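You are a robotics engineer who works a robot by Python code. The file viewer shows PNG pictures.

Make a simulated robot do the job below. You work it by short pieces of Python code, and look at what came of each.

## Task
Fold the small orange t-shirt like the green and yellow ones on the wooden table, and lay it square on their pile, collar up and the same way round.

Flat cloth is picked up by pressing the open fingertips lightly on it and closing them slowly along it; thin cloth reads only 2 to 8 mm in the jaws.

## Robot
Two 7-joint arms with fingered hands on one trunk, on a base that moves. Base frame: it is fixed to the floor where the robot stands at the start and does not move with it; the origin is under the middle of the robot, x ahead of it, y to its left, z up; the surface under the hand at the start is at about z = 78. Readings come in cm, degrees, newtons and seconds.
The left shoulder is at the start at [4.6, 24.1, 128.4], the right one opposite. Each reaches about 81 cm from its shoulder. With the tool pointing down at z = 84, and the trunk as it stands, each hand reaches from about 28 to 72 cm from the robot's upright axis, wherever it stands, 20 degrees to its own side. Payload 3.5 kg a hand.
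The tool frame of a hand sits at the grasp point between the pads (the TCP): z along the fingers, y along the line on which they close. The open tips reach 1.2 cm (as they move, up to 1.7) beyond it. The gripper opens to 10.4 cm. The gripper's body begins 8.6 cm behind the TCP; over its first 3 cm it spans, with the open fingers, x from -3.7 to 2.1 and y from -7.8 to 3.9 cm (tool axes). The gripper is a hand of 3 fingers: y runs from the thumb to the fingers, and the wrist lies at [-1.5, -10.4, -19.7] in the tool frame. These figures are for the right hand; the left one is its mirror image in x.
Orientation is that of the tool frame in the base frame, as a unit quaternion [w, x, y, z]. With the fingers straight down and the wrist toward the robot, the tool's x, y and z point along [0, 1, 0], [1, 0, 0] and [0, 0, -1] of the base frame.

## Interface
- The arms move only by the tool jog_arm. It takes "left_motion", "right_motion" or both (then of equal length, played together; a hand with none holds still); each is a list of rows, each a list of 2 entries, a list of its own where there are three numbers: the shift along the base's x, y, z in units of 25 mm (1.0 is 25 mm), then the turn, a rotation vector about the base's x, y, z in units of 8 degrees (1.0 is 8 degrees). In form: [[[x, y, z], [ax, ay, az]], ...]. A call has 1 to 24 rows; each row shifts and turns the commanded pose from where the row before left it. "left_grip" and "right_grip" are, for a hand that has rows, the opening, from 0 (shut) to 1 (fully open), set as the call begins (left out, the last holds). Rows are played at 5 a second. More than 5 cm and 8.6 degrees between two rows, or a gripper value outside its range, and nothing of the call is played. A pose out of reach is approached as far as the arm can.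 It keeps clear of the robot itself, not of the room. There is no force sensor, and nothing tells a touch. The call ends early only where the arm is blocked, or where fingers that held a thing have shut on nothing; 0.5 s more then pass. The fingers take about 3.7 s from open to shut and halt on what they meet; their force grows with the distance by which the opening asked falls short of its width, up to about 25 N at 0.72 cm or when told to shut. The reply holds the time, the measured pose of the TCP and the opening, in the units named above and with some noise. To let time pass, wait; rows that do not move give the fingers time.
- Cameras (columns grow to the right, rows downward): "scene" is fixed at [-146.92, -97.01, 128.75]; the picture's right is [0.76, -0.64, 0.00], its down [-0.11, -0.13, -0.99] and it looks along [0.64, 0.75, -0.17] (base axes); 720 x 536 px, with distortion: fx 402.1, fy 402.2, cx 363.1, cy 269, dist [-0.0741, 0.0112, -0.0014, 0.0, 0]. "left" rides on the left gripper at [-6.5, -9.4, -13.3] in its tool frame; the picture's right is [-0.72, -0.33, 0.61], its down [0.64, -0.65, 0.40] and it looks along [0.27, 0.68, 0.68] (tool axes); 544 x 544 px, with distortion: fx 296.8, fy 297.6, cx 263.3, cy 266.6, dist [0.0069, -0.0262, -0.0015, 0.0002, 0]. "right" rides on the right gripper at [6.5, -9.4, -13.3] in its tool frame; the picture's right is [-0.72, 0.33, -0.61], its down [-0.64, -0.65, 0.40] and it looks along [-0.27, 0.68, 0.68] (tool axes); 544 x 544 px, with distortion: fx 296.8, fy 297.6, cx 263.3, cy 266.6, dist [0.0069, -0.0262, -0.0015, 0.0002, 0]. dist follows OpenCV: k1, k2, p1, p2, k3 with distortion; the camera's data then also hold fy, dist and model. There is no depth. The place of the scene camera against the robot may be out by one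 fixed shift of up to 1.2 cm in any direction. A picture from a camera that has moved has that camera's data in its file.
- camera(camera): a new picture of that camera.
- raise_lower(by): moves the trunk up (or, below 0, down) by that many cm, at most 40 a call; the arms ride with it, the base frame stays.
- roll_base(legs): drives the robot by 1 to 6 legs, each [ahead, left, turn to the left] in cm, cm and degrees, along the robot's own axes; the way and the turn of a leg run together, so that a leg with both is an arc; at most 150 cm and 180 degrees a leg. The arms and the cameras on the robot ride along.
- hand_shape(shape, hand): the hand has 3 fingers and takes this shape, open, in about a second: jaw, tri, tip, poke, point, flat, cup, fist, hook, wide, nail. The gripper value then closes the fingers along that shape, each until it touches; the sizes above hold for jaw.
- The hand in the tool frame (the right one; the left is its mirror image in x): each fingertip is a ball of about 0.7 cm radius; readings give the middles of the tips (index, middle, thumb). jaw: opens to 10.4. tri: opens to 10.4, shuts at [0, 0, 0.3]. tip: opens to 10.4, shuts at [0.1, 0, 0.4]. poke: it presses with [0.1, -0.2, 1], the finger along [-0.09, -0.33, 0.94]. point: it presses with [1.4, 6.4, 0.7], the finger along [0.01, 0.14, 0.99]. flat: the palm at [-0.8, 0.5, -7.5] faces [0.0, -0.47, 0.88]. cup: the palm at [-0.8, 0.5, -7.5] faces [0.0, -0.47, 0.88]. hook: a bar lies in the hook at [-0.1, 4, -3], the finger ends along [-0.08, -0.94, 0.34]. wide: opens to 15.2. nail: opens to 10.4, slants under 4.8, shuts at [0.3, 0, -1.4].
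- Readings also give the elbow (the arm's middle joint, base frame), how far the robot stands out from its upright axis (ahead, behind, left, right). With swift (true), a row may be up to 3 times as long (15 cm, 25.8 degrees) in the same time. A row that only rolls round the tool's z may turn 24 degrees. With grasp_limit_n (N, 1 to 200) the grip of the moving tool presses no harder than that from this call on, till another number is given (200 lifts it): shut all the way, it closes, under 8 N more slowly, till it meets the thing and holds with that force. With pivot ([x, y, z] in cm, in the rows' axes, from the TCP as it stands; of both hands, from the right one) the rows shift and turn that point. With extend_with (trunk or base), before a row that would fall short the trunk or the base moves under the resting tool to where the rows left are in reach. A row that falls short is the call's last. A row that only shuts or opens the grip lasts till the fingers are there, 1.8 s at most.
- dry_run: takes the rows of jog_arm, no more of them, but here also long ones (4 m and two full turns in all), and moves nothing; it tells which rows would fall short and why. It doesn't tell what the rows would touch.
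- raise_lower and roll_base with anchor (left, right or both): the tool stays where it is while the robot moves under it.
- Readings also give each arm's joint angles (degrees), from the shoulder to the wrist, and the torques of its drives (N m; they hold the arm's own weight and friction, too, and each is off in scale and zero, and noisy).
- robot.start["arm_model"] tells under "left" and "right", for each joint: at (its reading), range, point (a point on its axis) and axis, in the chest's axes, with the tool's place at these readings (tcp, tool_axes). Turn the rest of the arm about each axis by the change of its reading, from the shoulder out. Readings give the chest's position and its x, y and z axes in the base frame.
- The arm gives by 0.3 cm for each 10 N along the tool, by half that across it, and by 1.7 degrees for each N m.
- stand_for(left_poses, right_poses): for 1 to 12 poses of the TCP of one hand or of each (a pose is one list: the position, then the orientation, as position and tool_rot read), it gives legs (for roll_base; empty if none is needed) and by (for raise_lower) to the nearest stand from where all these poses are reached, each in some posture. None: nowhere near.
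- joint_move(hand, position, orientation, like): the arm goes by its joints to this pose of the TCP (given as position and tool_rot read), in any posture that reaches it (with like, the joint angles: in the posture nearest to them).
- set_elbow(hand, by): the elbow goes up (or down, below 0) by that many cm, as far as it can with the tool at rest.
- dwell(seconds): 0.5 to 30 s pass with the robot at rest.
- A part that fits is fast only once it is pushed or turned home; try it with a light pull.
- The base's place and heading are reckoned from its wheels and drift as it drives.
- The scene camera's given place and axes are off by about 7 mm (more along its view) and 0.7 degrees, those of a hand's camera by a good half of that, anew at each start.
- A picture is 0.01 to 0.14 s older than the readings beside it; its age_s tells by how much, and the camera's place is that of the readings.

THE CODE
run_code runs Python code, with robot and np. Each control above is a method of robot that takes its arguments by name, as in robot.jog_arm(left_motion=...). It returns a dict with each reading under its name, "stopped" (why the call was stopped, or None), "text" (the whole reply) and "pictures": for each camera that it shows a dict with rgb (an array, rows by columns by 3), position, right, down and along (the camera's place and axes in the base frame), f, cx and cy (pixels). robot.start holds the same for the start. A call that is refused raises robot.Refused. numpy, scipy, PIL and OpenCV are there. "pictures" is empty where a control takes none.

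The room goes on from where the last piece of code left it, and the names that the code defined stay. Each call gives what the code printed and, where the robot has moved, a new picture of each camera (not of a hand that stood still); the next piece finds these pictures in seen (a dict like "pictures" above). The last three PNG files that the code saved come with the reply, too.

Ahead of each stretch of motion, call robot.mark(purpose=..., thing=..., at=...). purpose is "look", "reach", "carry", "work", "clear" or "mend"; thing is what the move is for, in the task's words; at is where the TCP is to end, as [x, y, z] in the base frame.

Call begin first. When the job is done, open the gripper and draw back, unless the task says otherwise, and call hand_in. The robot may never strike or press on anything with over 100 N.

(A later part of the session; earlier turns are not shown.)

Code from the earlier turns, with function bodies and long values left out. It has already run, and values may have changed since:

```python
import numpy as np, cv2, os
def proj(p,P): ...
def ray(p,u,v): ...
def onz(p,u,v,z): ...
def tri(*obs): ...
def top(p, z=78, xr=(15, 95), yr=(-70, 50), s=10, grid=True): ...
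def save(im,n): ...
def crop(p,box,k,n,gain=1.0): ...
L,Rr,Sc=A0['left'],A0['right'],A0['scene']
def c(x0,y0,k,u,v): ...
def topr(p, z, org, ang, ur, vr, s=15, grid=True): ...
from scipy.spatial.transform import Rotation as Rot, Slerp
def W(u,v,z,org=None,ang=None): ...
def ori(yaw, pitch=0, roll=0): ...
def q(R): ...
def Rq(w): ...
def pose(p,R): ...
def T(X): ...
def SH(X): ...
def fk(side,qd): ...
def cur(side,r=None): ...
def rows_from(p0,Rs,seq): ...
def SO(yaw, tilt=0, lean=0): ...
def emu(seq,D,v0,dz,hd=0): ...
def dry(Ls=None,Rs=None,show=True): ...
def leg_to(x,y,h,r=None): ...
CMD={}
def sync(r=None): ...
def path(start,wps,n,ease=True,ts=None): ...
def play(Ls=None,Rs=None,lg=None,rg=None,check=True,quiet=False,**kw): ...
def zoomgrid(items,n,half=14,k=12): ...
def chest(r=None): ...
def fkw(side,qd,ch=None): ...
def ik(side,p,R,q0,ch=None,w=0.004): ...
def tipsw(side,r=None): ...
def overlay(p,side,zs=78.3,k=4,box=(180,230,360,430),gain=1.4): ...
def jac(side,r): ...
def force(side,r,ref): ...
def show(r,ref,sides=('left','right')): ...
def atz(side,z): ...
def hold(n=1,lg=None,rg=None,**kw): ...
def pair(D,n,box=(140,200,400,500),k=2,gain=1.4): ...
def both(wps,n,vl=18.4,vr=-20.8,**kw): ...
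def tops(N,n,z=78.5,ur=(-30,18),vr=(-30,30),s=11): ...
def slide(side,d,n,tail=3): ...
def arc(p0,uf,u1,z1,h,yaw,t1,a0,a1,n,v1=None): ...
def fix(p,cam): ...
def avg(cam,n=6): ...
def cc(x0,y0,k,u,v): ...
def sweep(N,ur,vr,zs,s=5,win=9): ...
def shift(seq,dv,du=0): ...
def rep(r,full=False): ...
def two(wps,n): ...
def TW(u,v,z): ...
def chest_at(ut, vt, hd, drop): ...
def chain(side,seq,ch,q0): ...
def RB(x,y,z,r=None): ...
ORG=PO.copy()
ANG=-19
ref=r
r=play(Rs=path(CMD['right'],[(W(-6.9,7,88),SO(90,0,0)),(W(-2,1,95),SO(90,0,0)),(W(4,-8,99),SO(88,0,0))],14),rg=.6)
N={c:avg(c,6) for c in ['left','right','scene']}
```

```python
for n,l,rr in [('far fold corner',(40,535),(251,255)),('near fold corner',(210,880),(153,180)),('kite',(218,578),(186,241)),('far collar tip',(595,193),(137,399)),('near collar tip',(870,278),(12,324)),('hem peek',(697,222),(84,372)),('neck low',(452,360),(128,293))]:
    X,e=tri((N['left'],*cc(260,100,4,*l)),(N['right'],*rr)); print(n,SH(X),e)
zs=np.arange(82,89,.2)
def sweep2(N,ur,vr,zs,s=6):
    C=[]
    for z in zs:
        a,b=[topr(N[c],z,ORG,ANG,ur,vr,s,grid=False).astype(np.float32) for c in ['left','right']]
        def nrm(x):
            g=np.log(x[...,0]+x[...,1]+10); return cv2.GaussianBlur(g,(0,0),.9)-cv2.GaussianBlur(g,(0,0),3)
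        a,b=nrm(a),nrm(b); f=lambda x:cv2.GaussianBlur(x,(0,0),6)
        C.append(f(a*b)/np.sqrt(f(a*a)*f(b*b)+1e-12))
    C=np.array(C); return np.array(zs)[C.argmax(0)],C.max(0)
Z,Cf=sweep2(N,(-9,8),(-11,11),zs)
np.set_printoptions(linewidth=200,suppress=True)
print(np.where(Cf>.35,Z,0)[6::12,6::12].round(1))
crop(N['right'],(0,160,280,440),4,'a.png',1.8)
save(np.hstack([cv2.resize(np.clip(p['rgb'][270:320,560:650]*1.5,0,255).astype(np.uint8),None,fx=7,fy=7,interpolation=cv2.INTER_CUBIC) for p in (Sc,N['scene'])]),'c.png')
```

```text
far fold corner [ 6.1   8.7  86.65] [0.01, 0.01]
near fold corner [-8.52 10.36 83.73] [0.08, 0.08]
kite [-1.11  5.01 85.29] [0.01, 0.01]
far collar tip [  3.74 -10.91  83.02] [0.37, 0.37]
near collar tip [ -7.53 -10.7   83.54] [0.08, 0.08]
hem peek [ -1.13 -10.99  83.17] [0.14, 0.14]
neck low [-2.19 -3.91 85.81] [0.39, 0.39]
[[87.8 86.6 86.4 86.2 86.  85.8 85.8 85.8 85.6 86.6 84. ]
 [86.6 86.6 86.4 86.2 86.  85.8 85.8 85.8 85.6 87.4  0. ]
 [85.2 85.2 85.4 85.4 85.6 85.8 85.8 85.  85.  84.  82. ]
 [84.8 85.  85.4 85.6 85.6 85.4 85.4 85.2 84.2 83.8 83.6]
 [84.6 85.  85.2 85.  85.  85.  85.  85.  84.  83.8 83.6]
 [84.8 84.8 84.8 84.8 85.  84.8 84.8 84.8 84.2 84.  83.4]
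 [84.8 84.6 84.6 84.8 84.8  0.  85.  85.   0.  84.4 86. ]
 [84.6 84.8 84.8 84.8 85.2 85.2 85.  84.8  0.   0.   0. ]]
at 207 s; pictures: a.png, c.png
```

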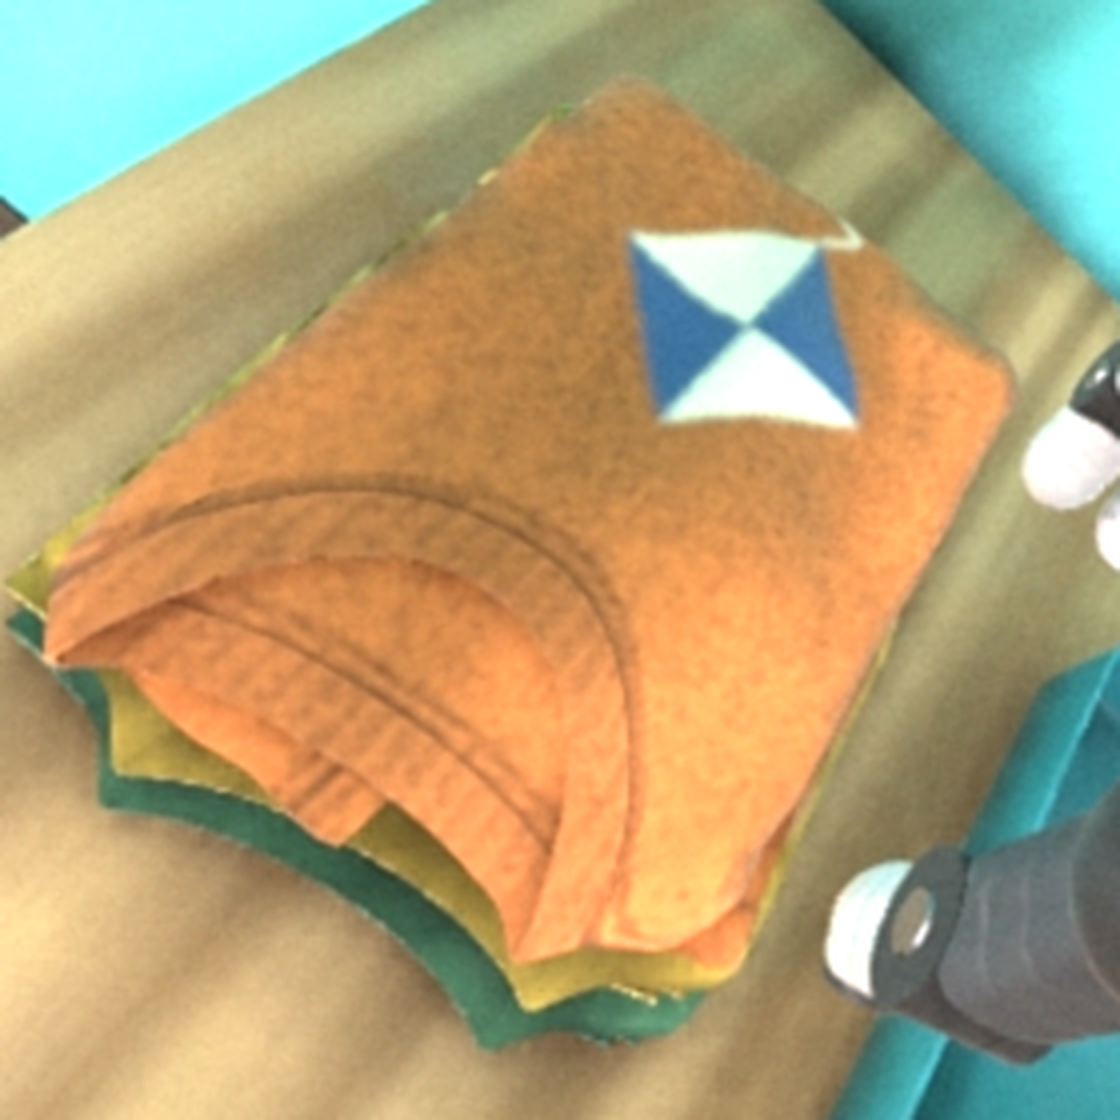

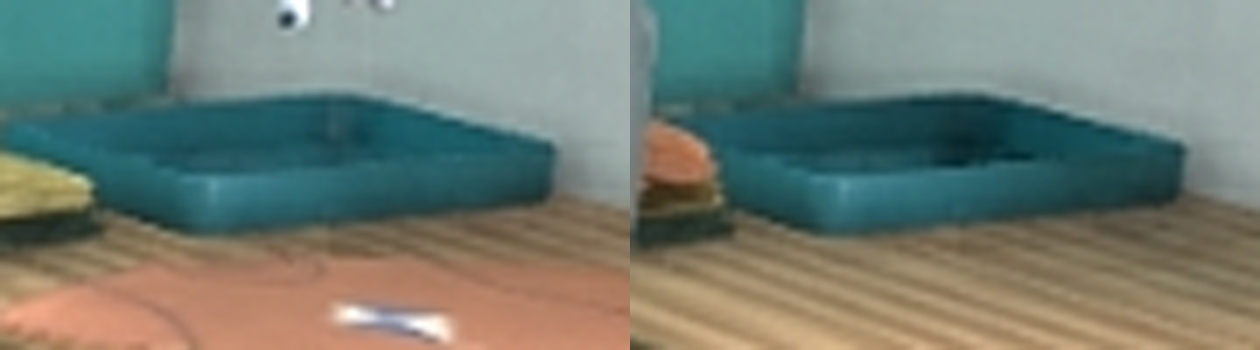

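```python
robot.mark(purpose='mend',thing='other curled corner of the folded orange t-shirt',at=W(5.3,6.6,84.2).tolist())
r=play(Rs=path(CMD['right'],[(W(4.5,3,92),SO(88,0,0)),(W(4.6,5.8,88.4),SO(88,0,0))],11),rg=.32,quiet=True); ref=r
r=play(Rs=path(CMD['right'],[(W(5.0,6.3,86.3),SO(88,0,0)),(W(5.3,6.6,84.5),SO(88,0,0))],8),quiet=True); show(r,ref,['right'])
if r['right_position'][2]-84.5<.1 and force('right',r,ref)[2]<2.5:
    r=play(Rs=path(CMD['right'],[atz('right',84.15)],2),quiet=True,check=False); show(r,ref,['right'])
robot.mark(purpose='clear',thing='right hand, away from the pile',at=W(4,-13,102).tolist())
Rp=path(CMD['right'],[(W(5.3,6.6,88.5),SO(88,0,0)),(W(5,0,96),SO(88,0,0)),(W(4,-13,102),SO(86,0,0))],16)
r=play(Rs=Rp,rg=1.0) if False else None
r=play(Rs=Rp[:4],quiet=True)
r=play(Rs=Rp[4:],rg=1.0)
N={c:avg(c,6) for c in ['left','right','scene']}
crop(N['left'],(260,100,520,350),4,'b.png',1.7)
save(np.vstack([np.hstack([topr(N[c],z,ORG,ANG,(-13,13),(-17,15),19) for c in ['left','right']]) for z in (82.2,84.8)]),'a.png')
Z,Cf=sweep2(N,(-9,8),(-11,11),zs); print(np.where(Cf>.35,Z,0)[6::12,6::12].round(1))
```

```text
right cmd z 84.50 z 84.56 F [-0.8 -0.4  1.5] tips [[0.63, 2.41, 0.44], [-1.08, 2.25, 0.39], [-0.05, -2.4, 0.29]] w 3.43
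  right cmd z 84.15 z 84.36 F [-0.7 -1.1  3.7] tips [[0.6, 2.25, 0.37], [-1.12, 2.33, 0.37], [-0.05, -2.4, 0.29]] w 3.29
left uvz [-18.08, 9.14, 95.01] w 4.97 q [39.6, 20.8, -21.0, 135.2, 39.8, -97.4, 10.8] elbowT [-0.1, 28.2, 90.2]
right uvz [4.02, -13.01, 102.05] w 10.12 q [87.6, 58.1, -58.1, 111.2, 89.8, -74.7, 1.6] elbowT [53.8, -33.9, 111.3]
t 216.8 base [-2.85, -13.73, 17.2] T [2.6, -13.8, 0.0] chest z 114.25
[[87.6 85.2 85.4 85.4 85.4 85.4 85.6 85.6 85.6 87.   0. ]
 [85.  85.  85.2 85.2 85.4 85.4 85.6 85.6 85.6 87.2  0. ]
 [84.8 85.  85.4 85.4 85.6 85.6 85.6 85.4 85.  84.2 87.4]
 [84.6 85.  85.4 85.4 85.6 85.4 85.4 85.2 83.8 83.8 83.6]
 [84.6 85.  85.2 85.2 85.  85.2 85.  84.8 84.  83.8 83.4]
 [84.8 84.8 84.8 84.8 85.  84.8 84.8 84.8 84.2 85.8 83.4]
 [84.8 84.6 84.6 84.8 85.   0.  84.8 84.8 84.8 83.4 85.8]
 [84.8 84.8 84.8 85.  84.  85.2 85.2 84.8 84.6  0.   0. ]]
at 217 s; pictures: scene, right, b.png, a.png
```

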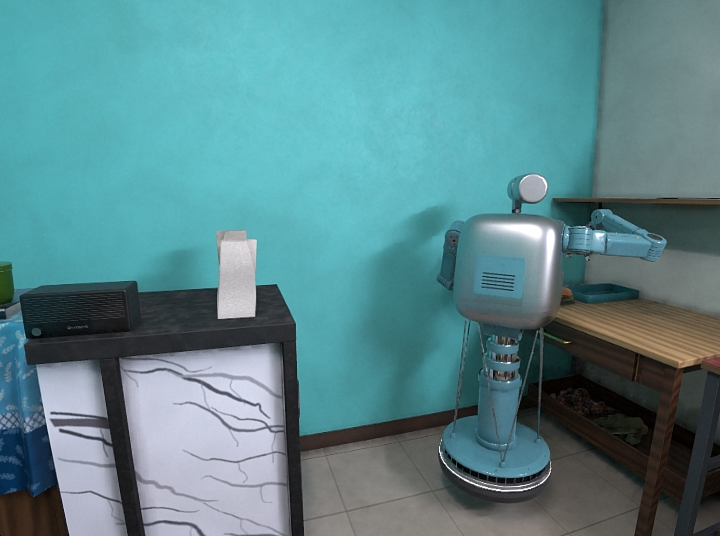

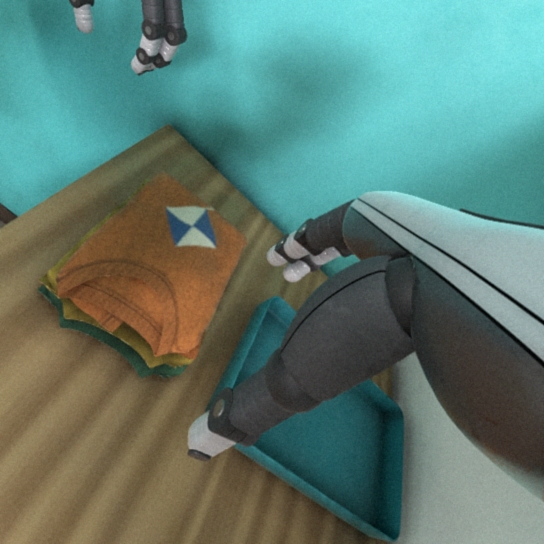

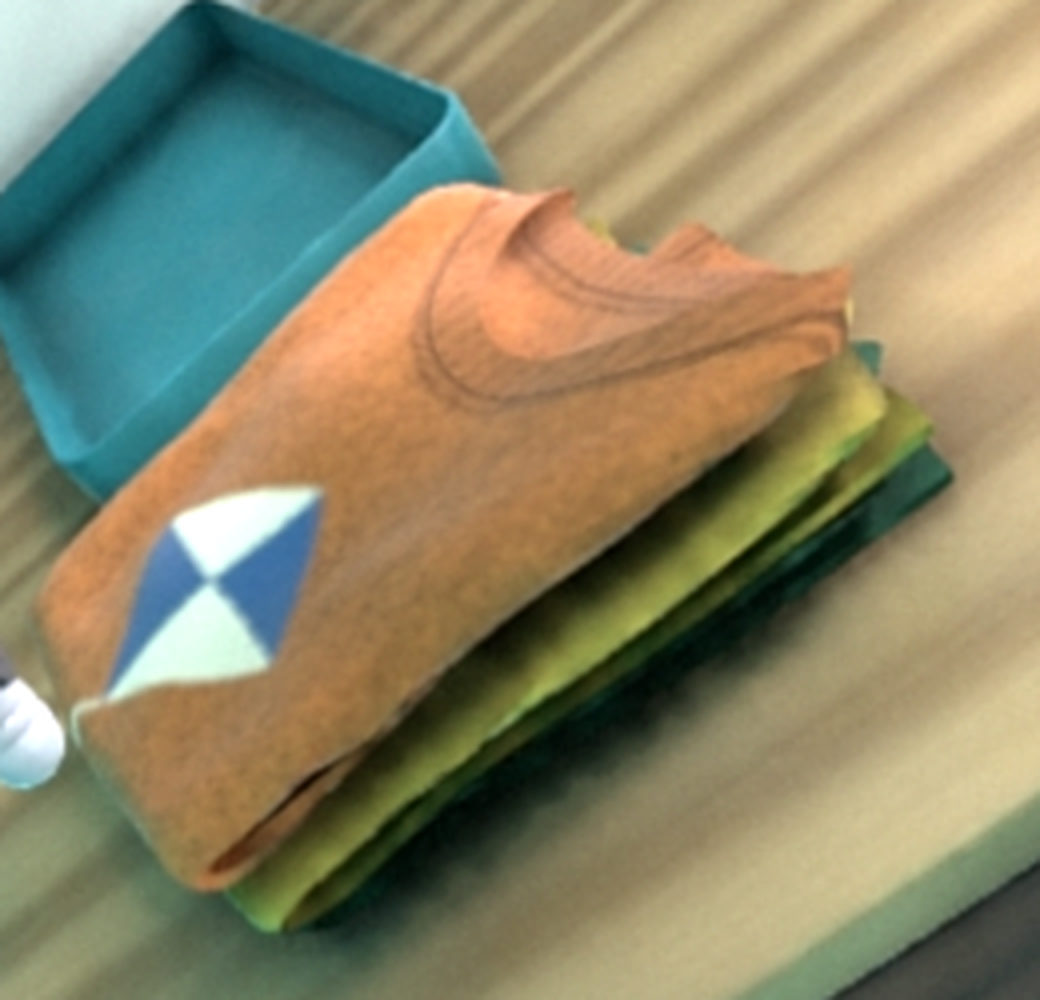

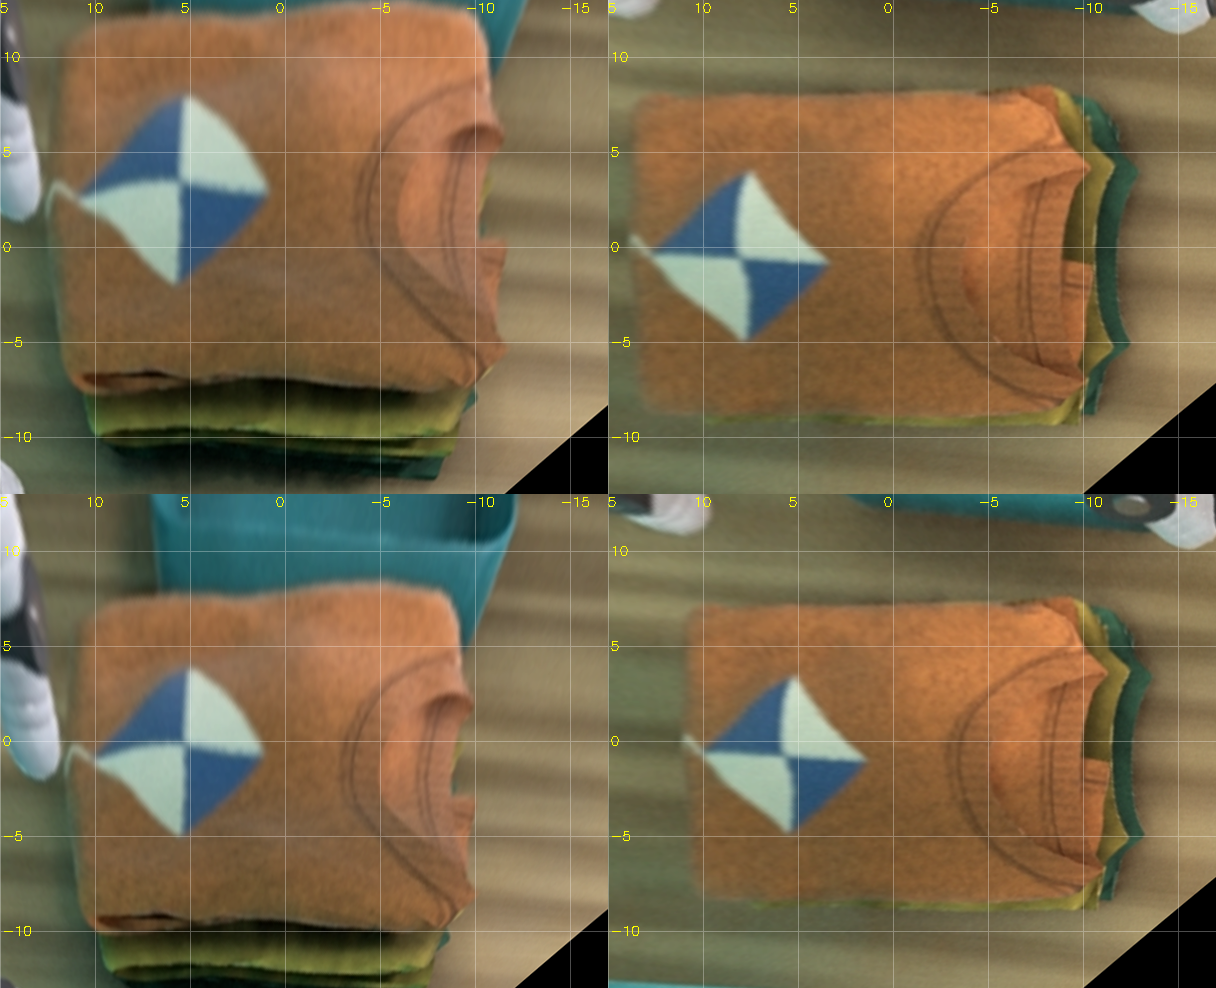

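```python
robot.mark(purpose='clear',thing='both hands, away from the pile',at=(CMD['right'][0]-Rot.from_euler('z',17.2,degrees=True).apply([14,0,0])).tolist())
r=robot.roll_base(legs=[[-14,0,0]]); rep(r); sync()
r=hold(1,lg=1.0); rep(r)
N={c:avg(c,5) for c in ['left','right','scene']}
crop(N['scene'],(535,265,650,335),9,'c.png',1.5)
save(np.hstack([topr(N[c],84.5,ORG,ANG,(-14,14),(-17,15),19) for c in ['left','right']]),'a.png')
```

```text
left uvz [-29.53, 0.97, 94.98] w 4.97 q [39.6, 20.8, -21.1, 135.2, 39.8, -97.4, 10.8] elbowT [-11.1, 19.2, 90.2]
right uvz [-7.34, -21.09, 102.01] w 10.12 q [87.7, 58.0, -58.2, 111.1, 89.8, -74.7, 1.6] elbowT [43.0, -42.6, 111.3]
t 218.6 base [-16.34, -17.87, 17.6] T [-8.3, -22.8, 0.0] chest z 114.24
left uvz [-29.59, 0.92, 95.0] w 9.72 q [39.6, 20.8, -21.1, 135.2, 39.8, -97.4, 10.8] elbowT [-11.1, 19.2, 90.2]
right uvz [-7.41, -21.13, 102.03] w 10.12 q [87.7, 58.0, -58.2, 111.1, 89.8, -74.7, 1.6] elbowT [43.0, -42.6, 111.3]
t 219.6 base [-16.38, -17.88, 17.6] T [-8.3, -22.8, 0.0] chest z 114.25
at 220 s; pictures: scene, right, left, c.png, a.png
```

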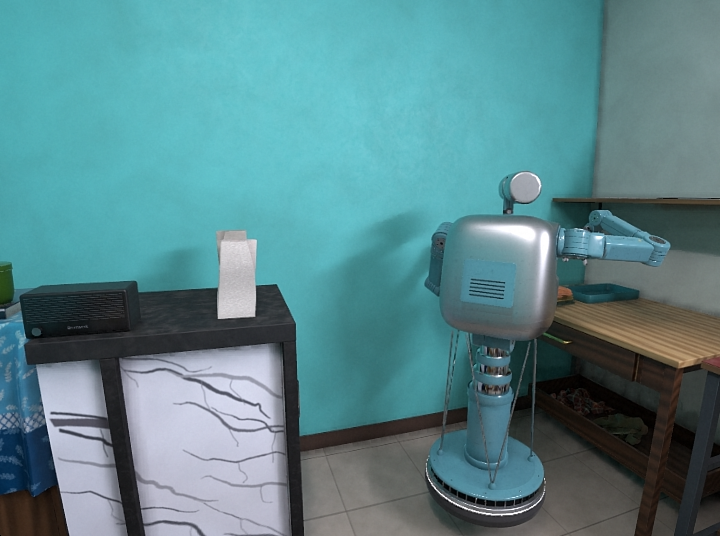

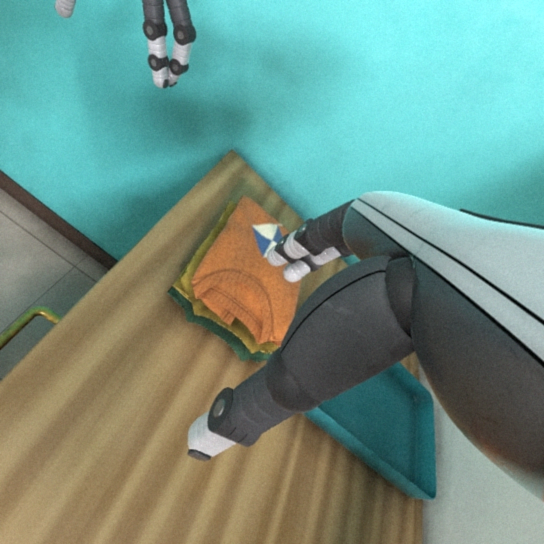

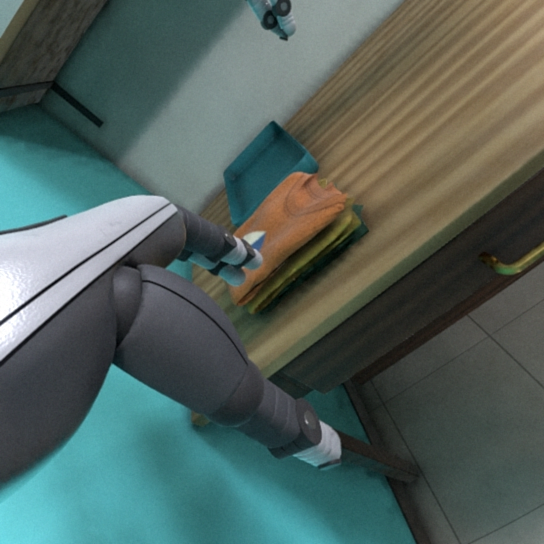

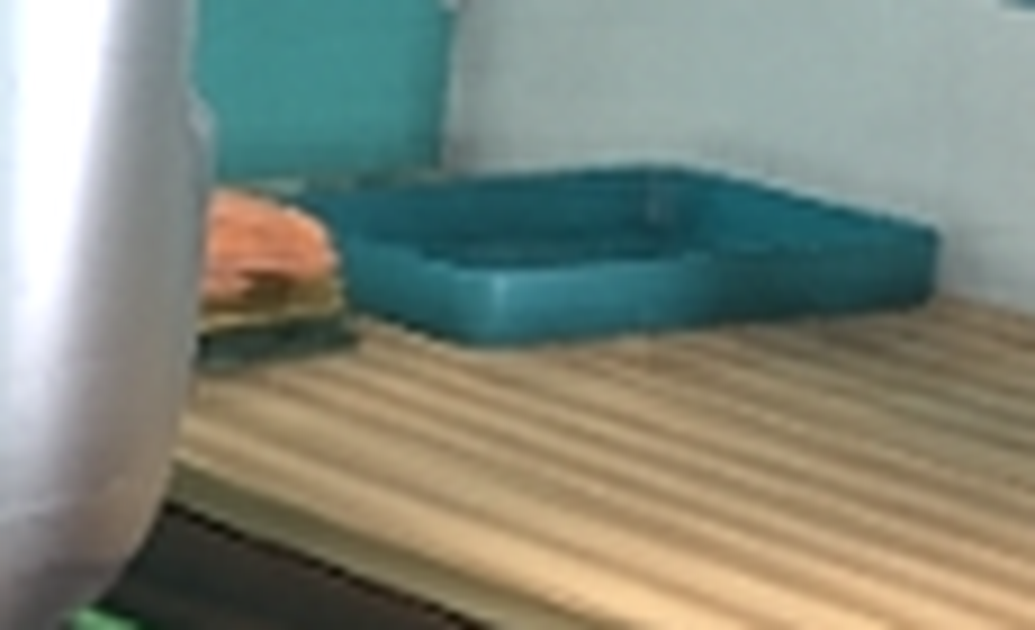

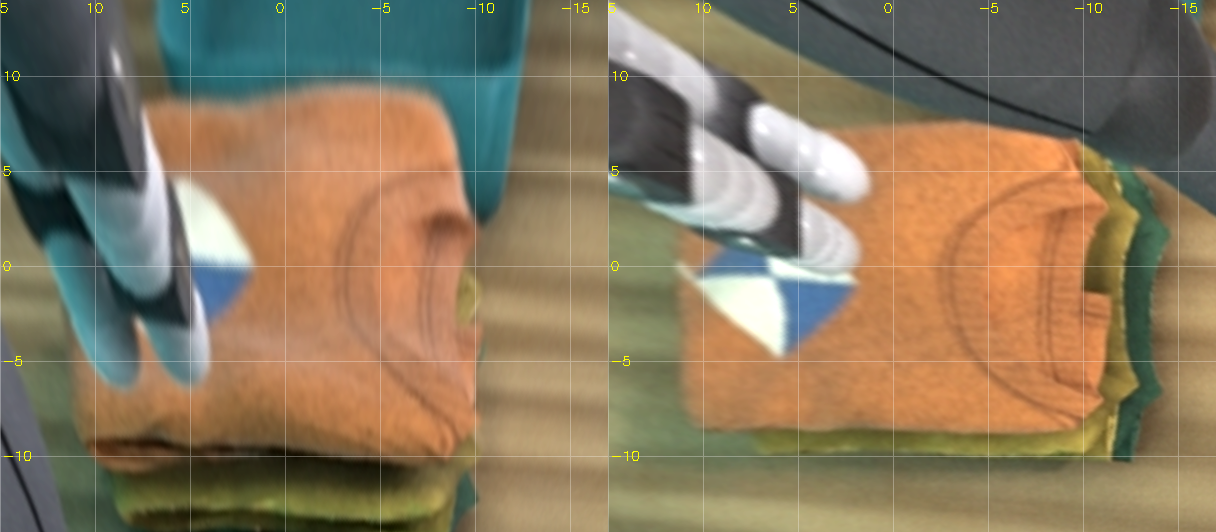

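Request:
hand_in()

```text
Handed in.
```

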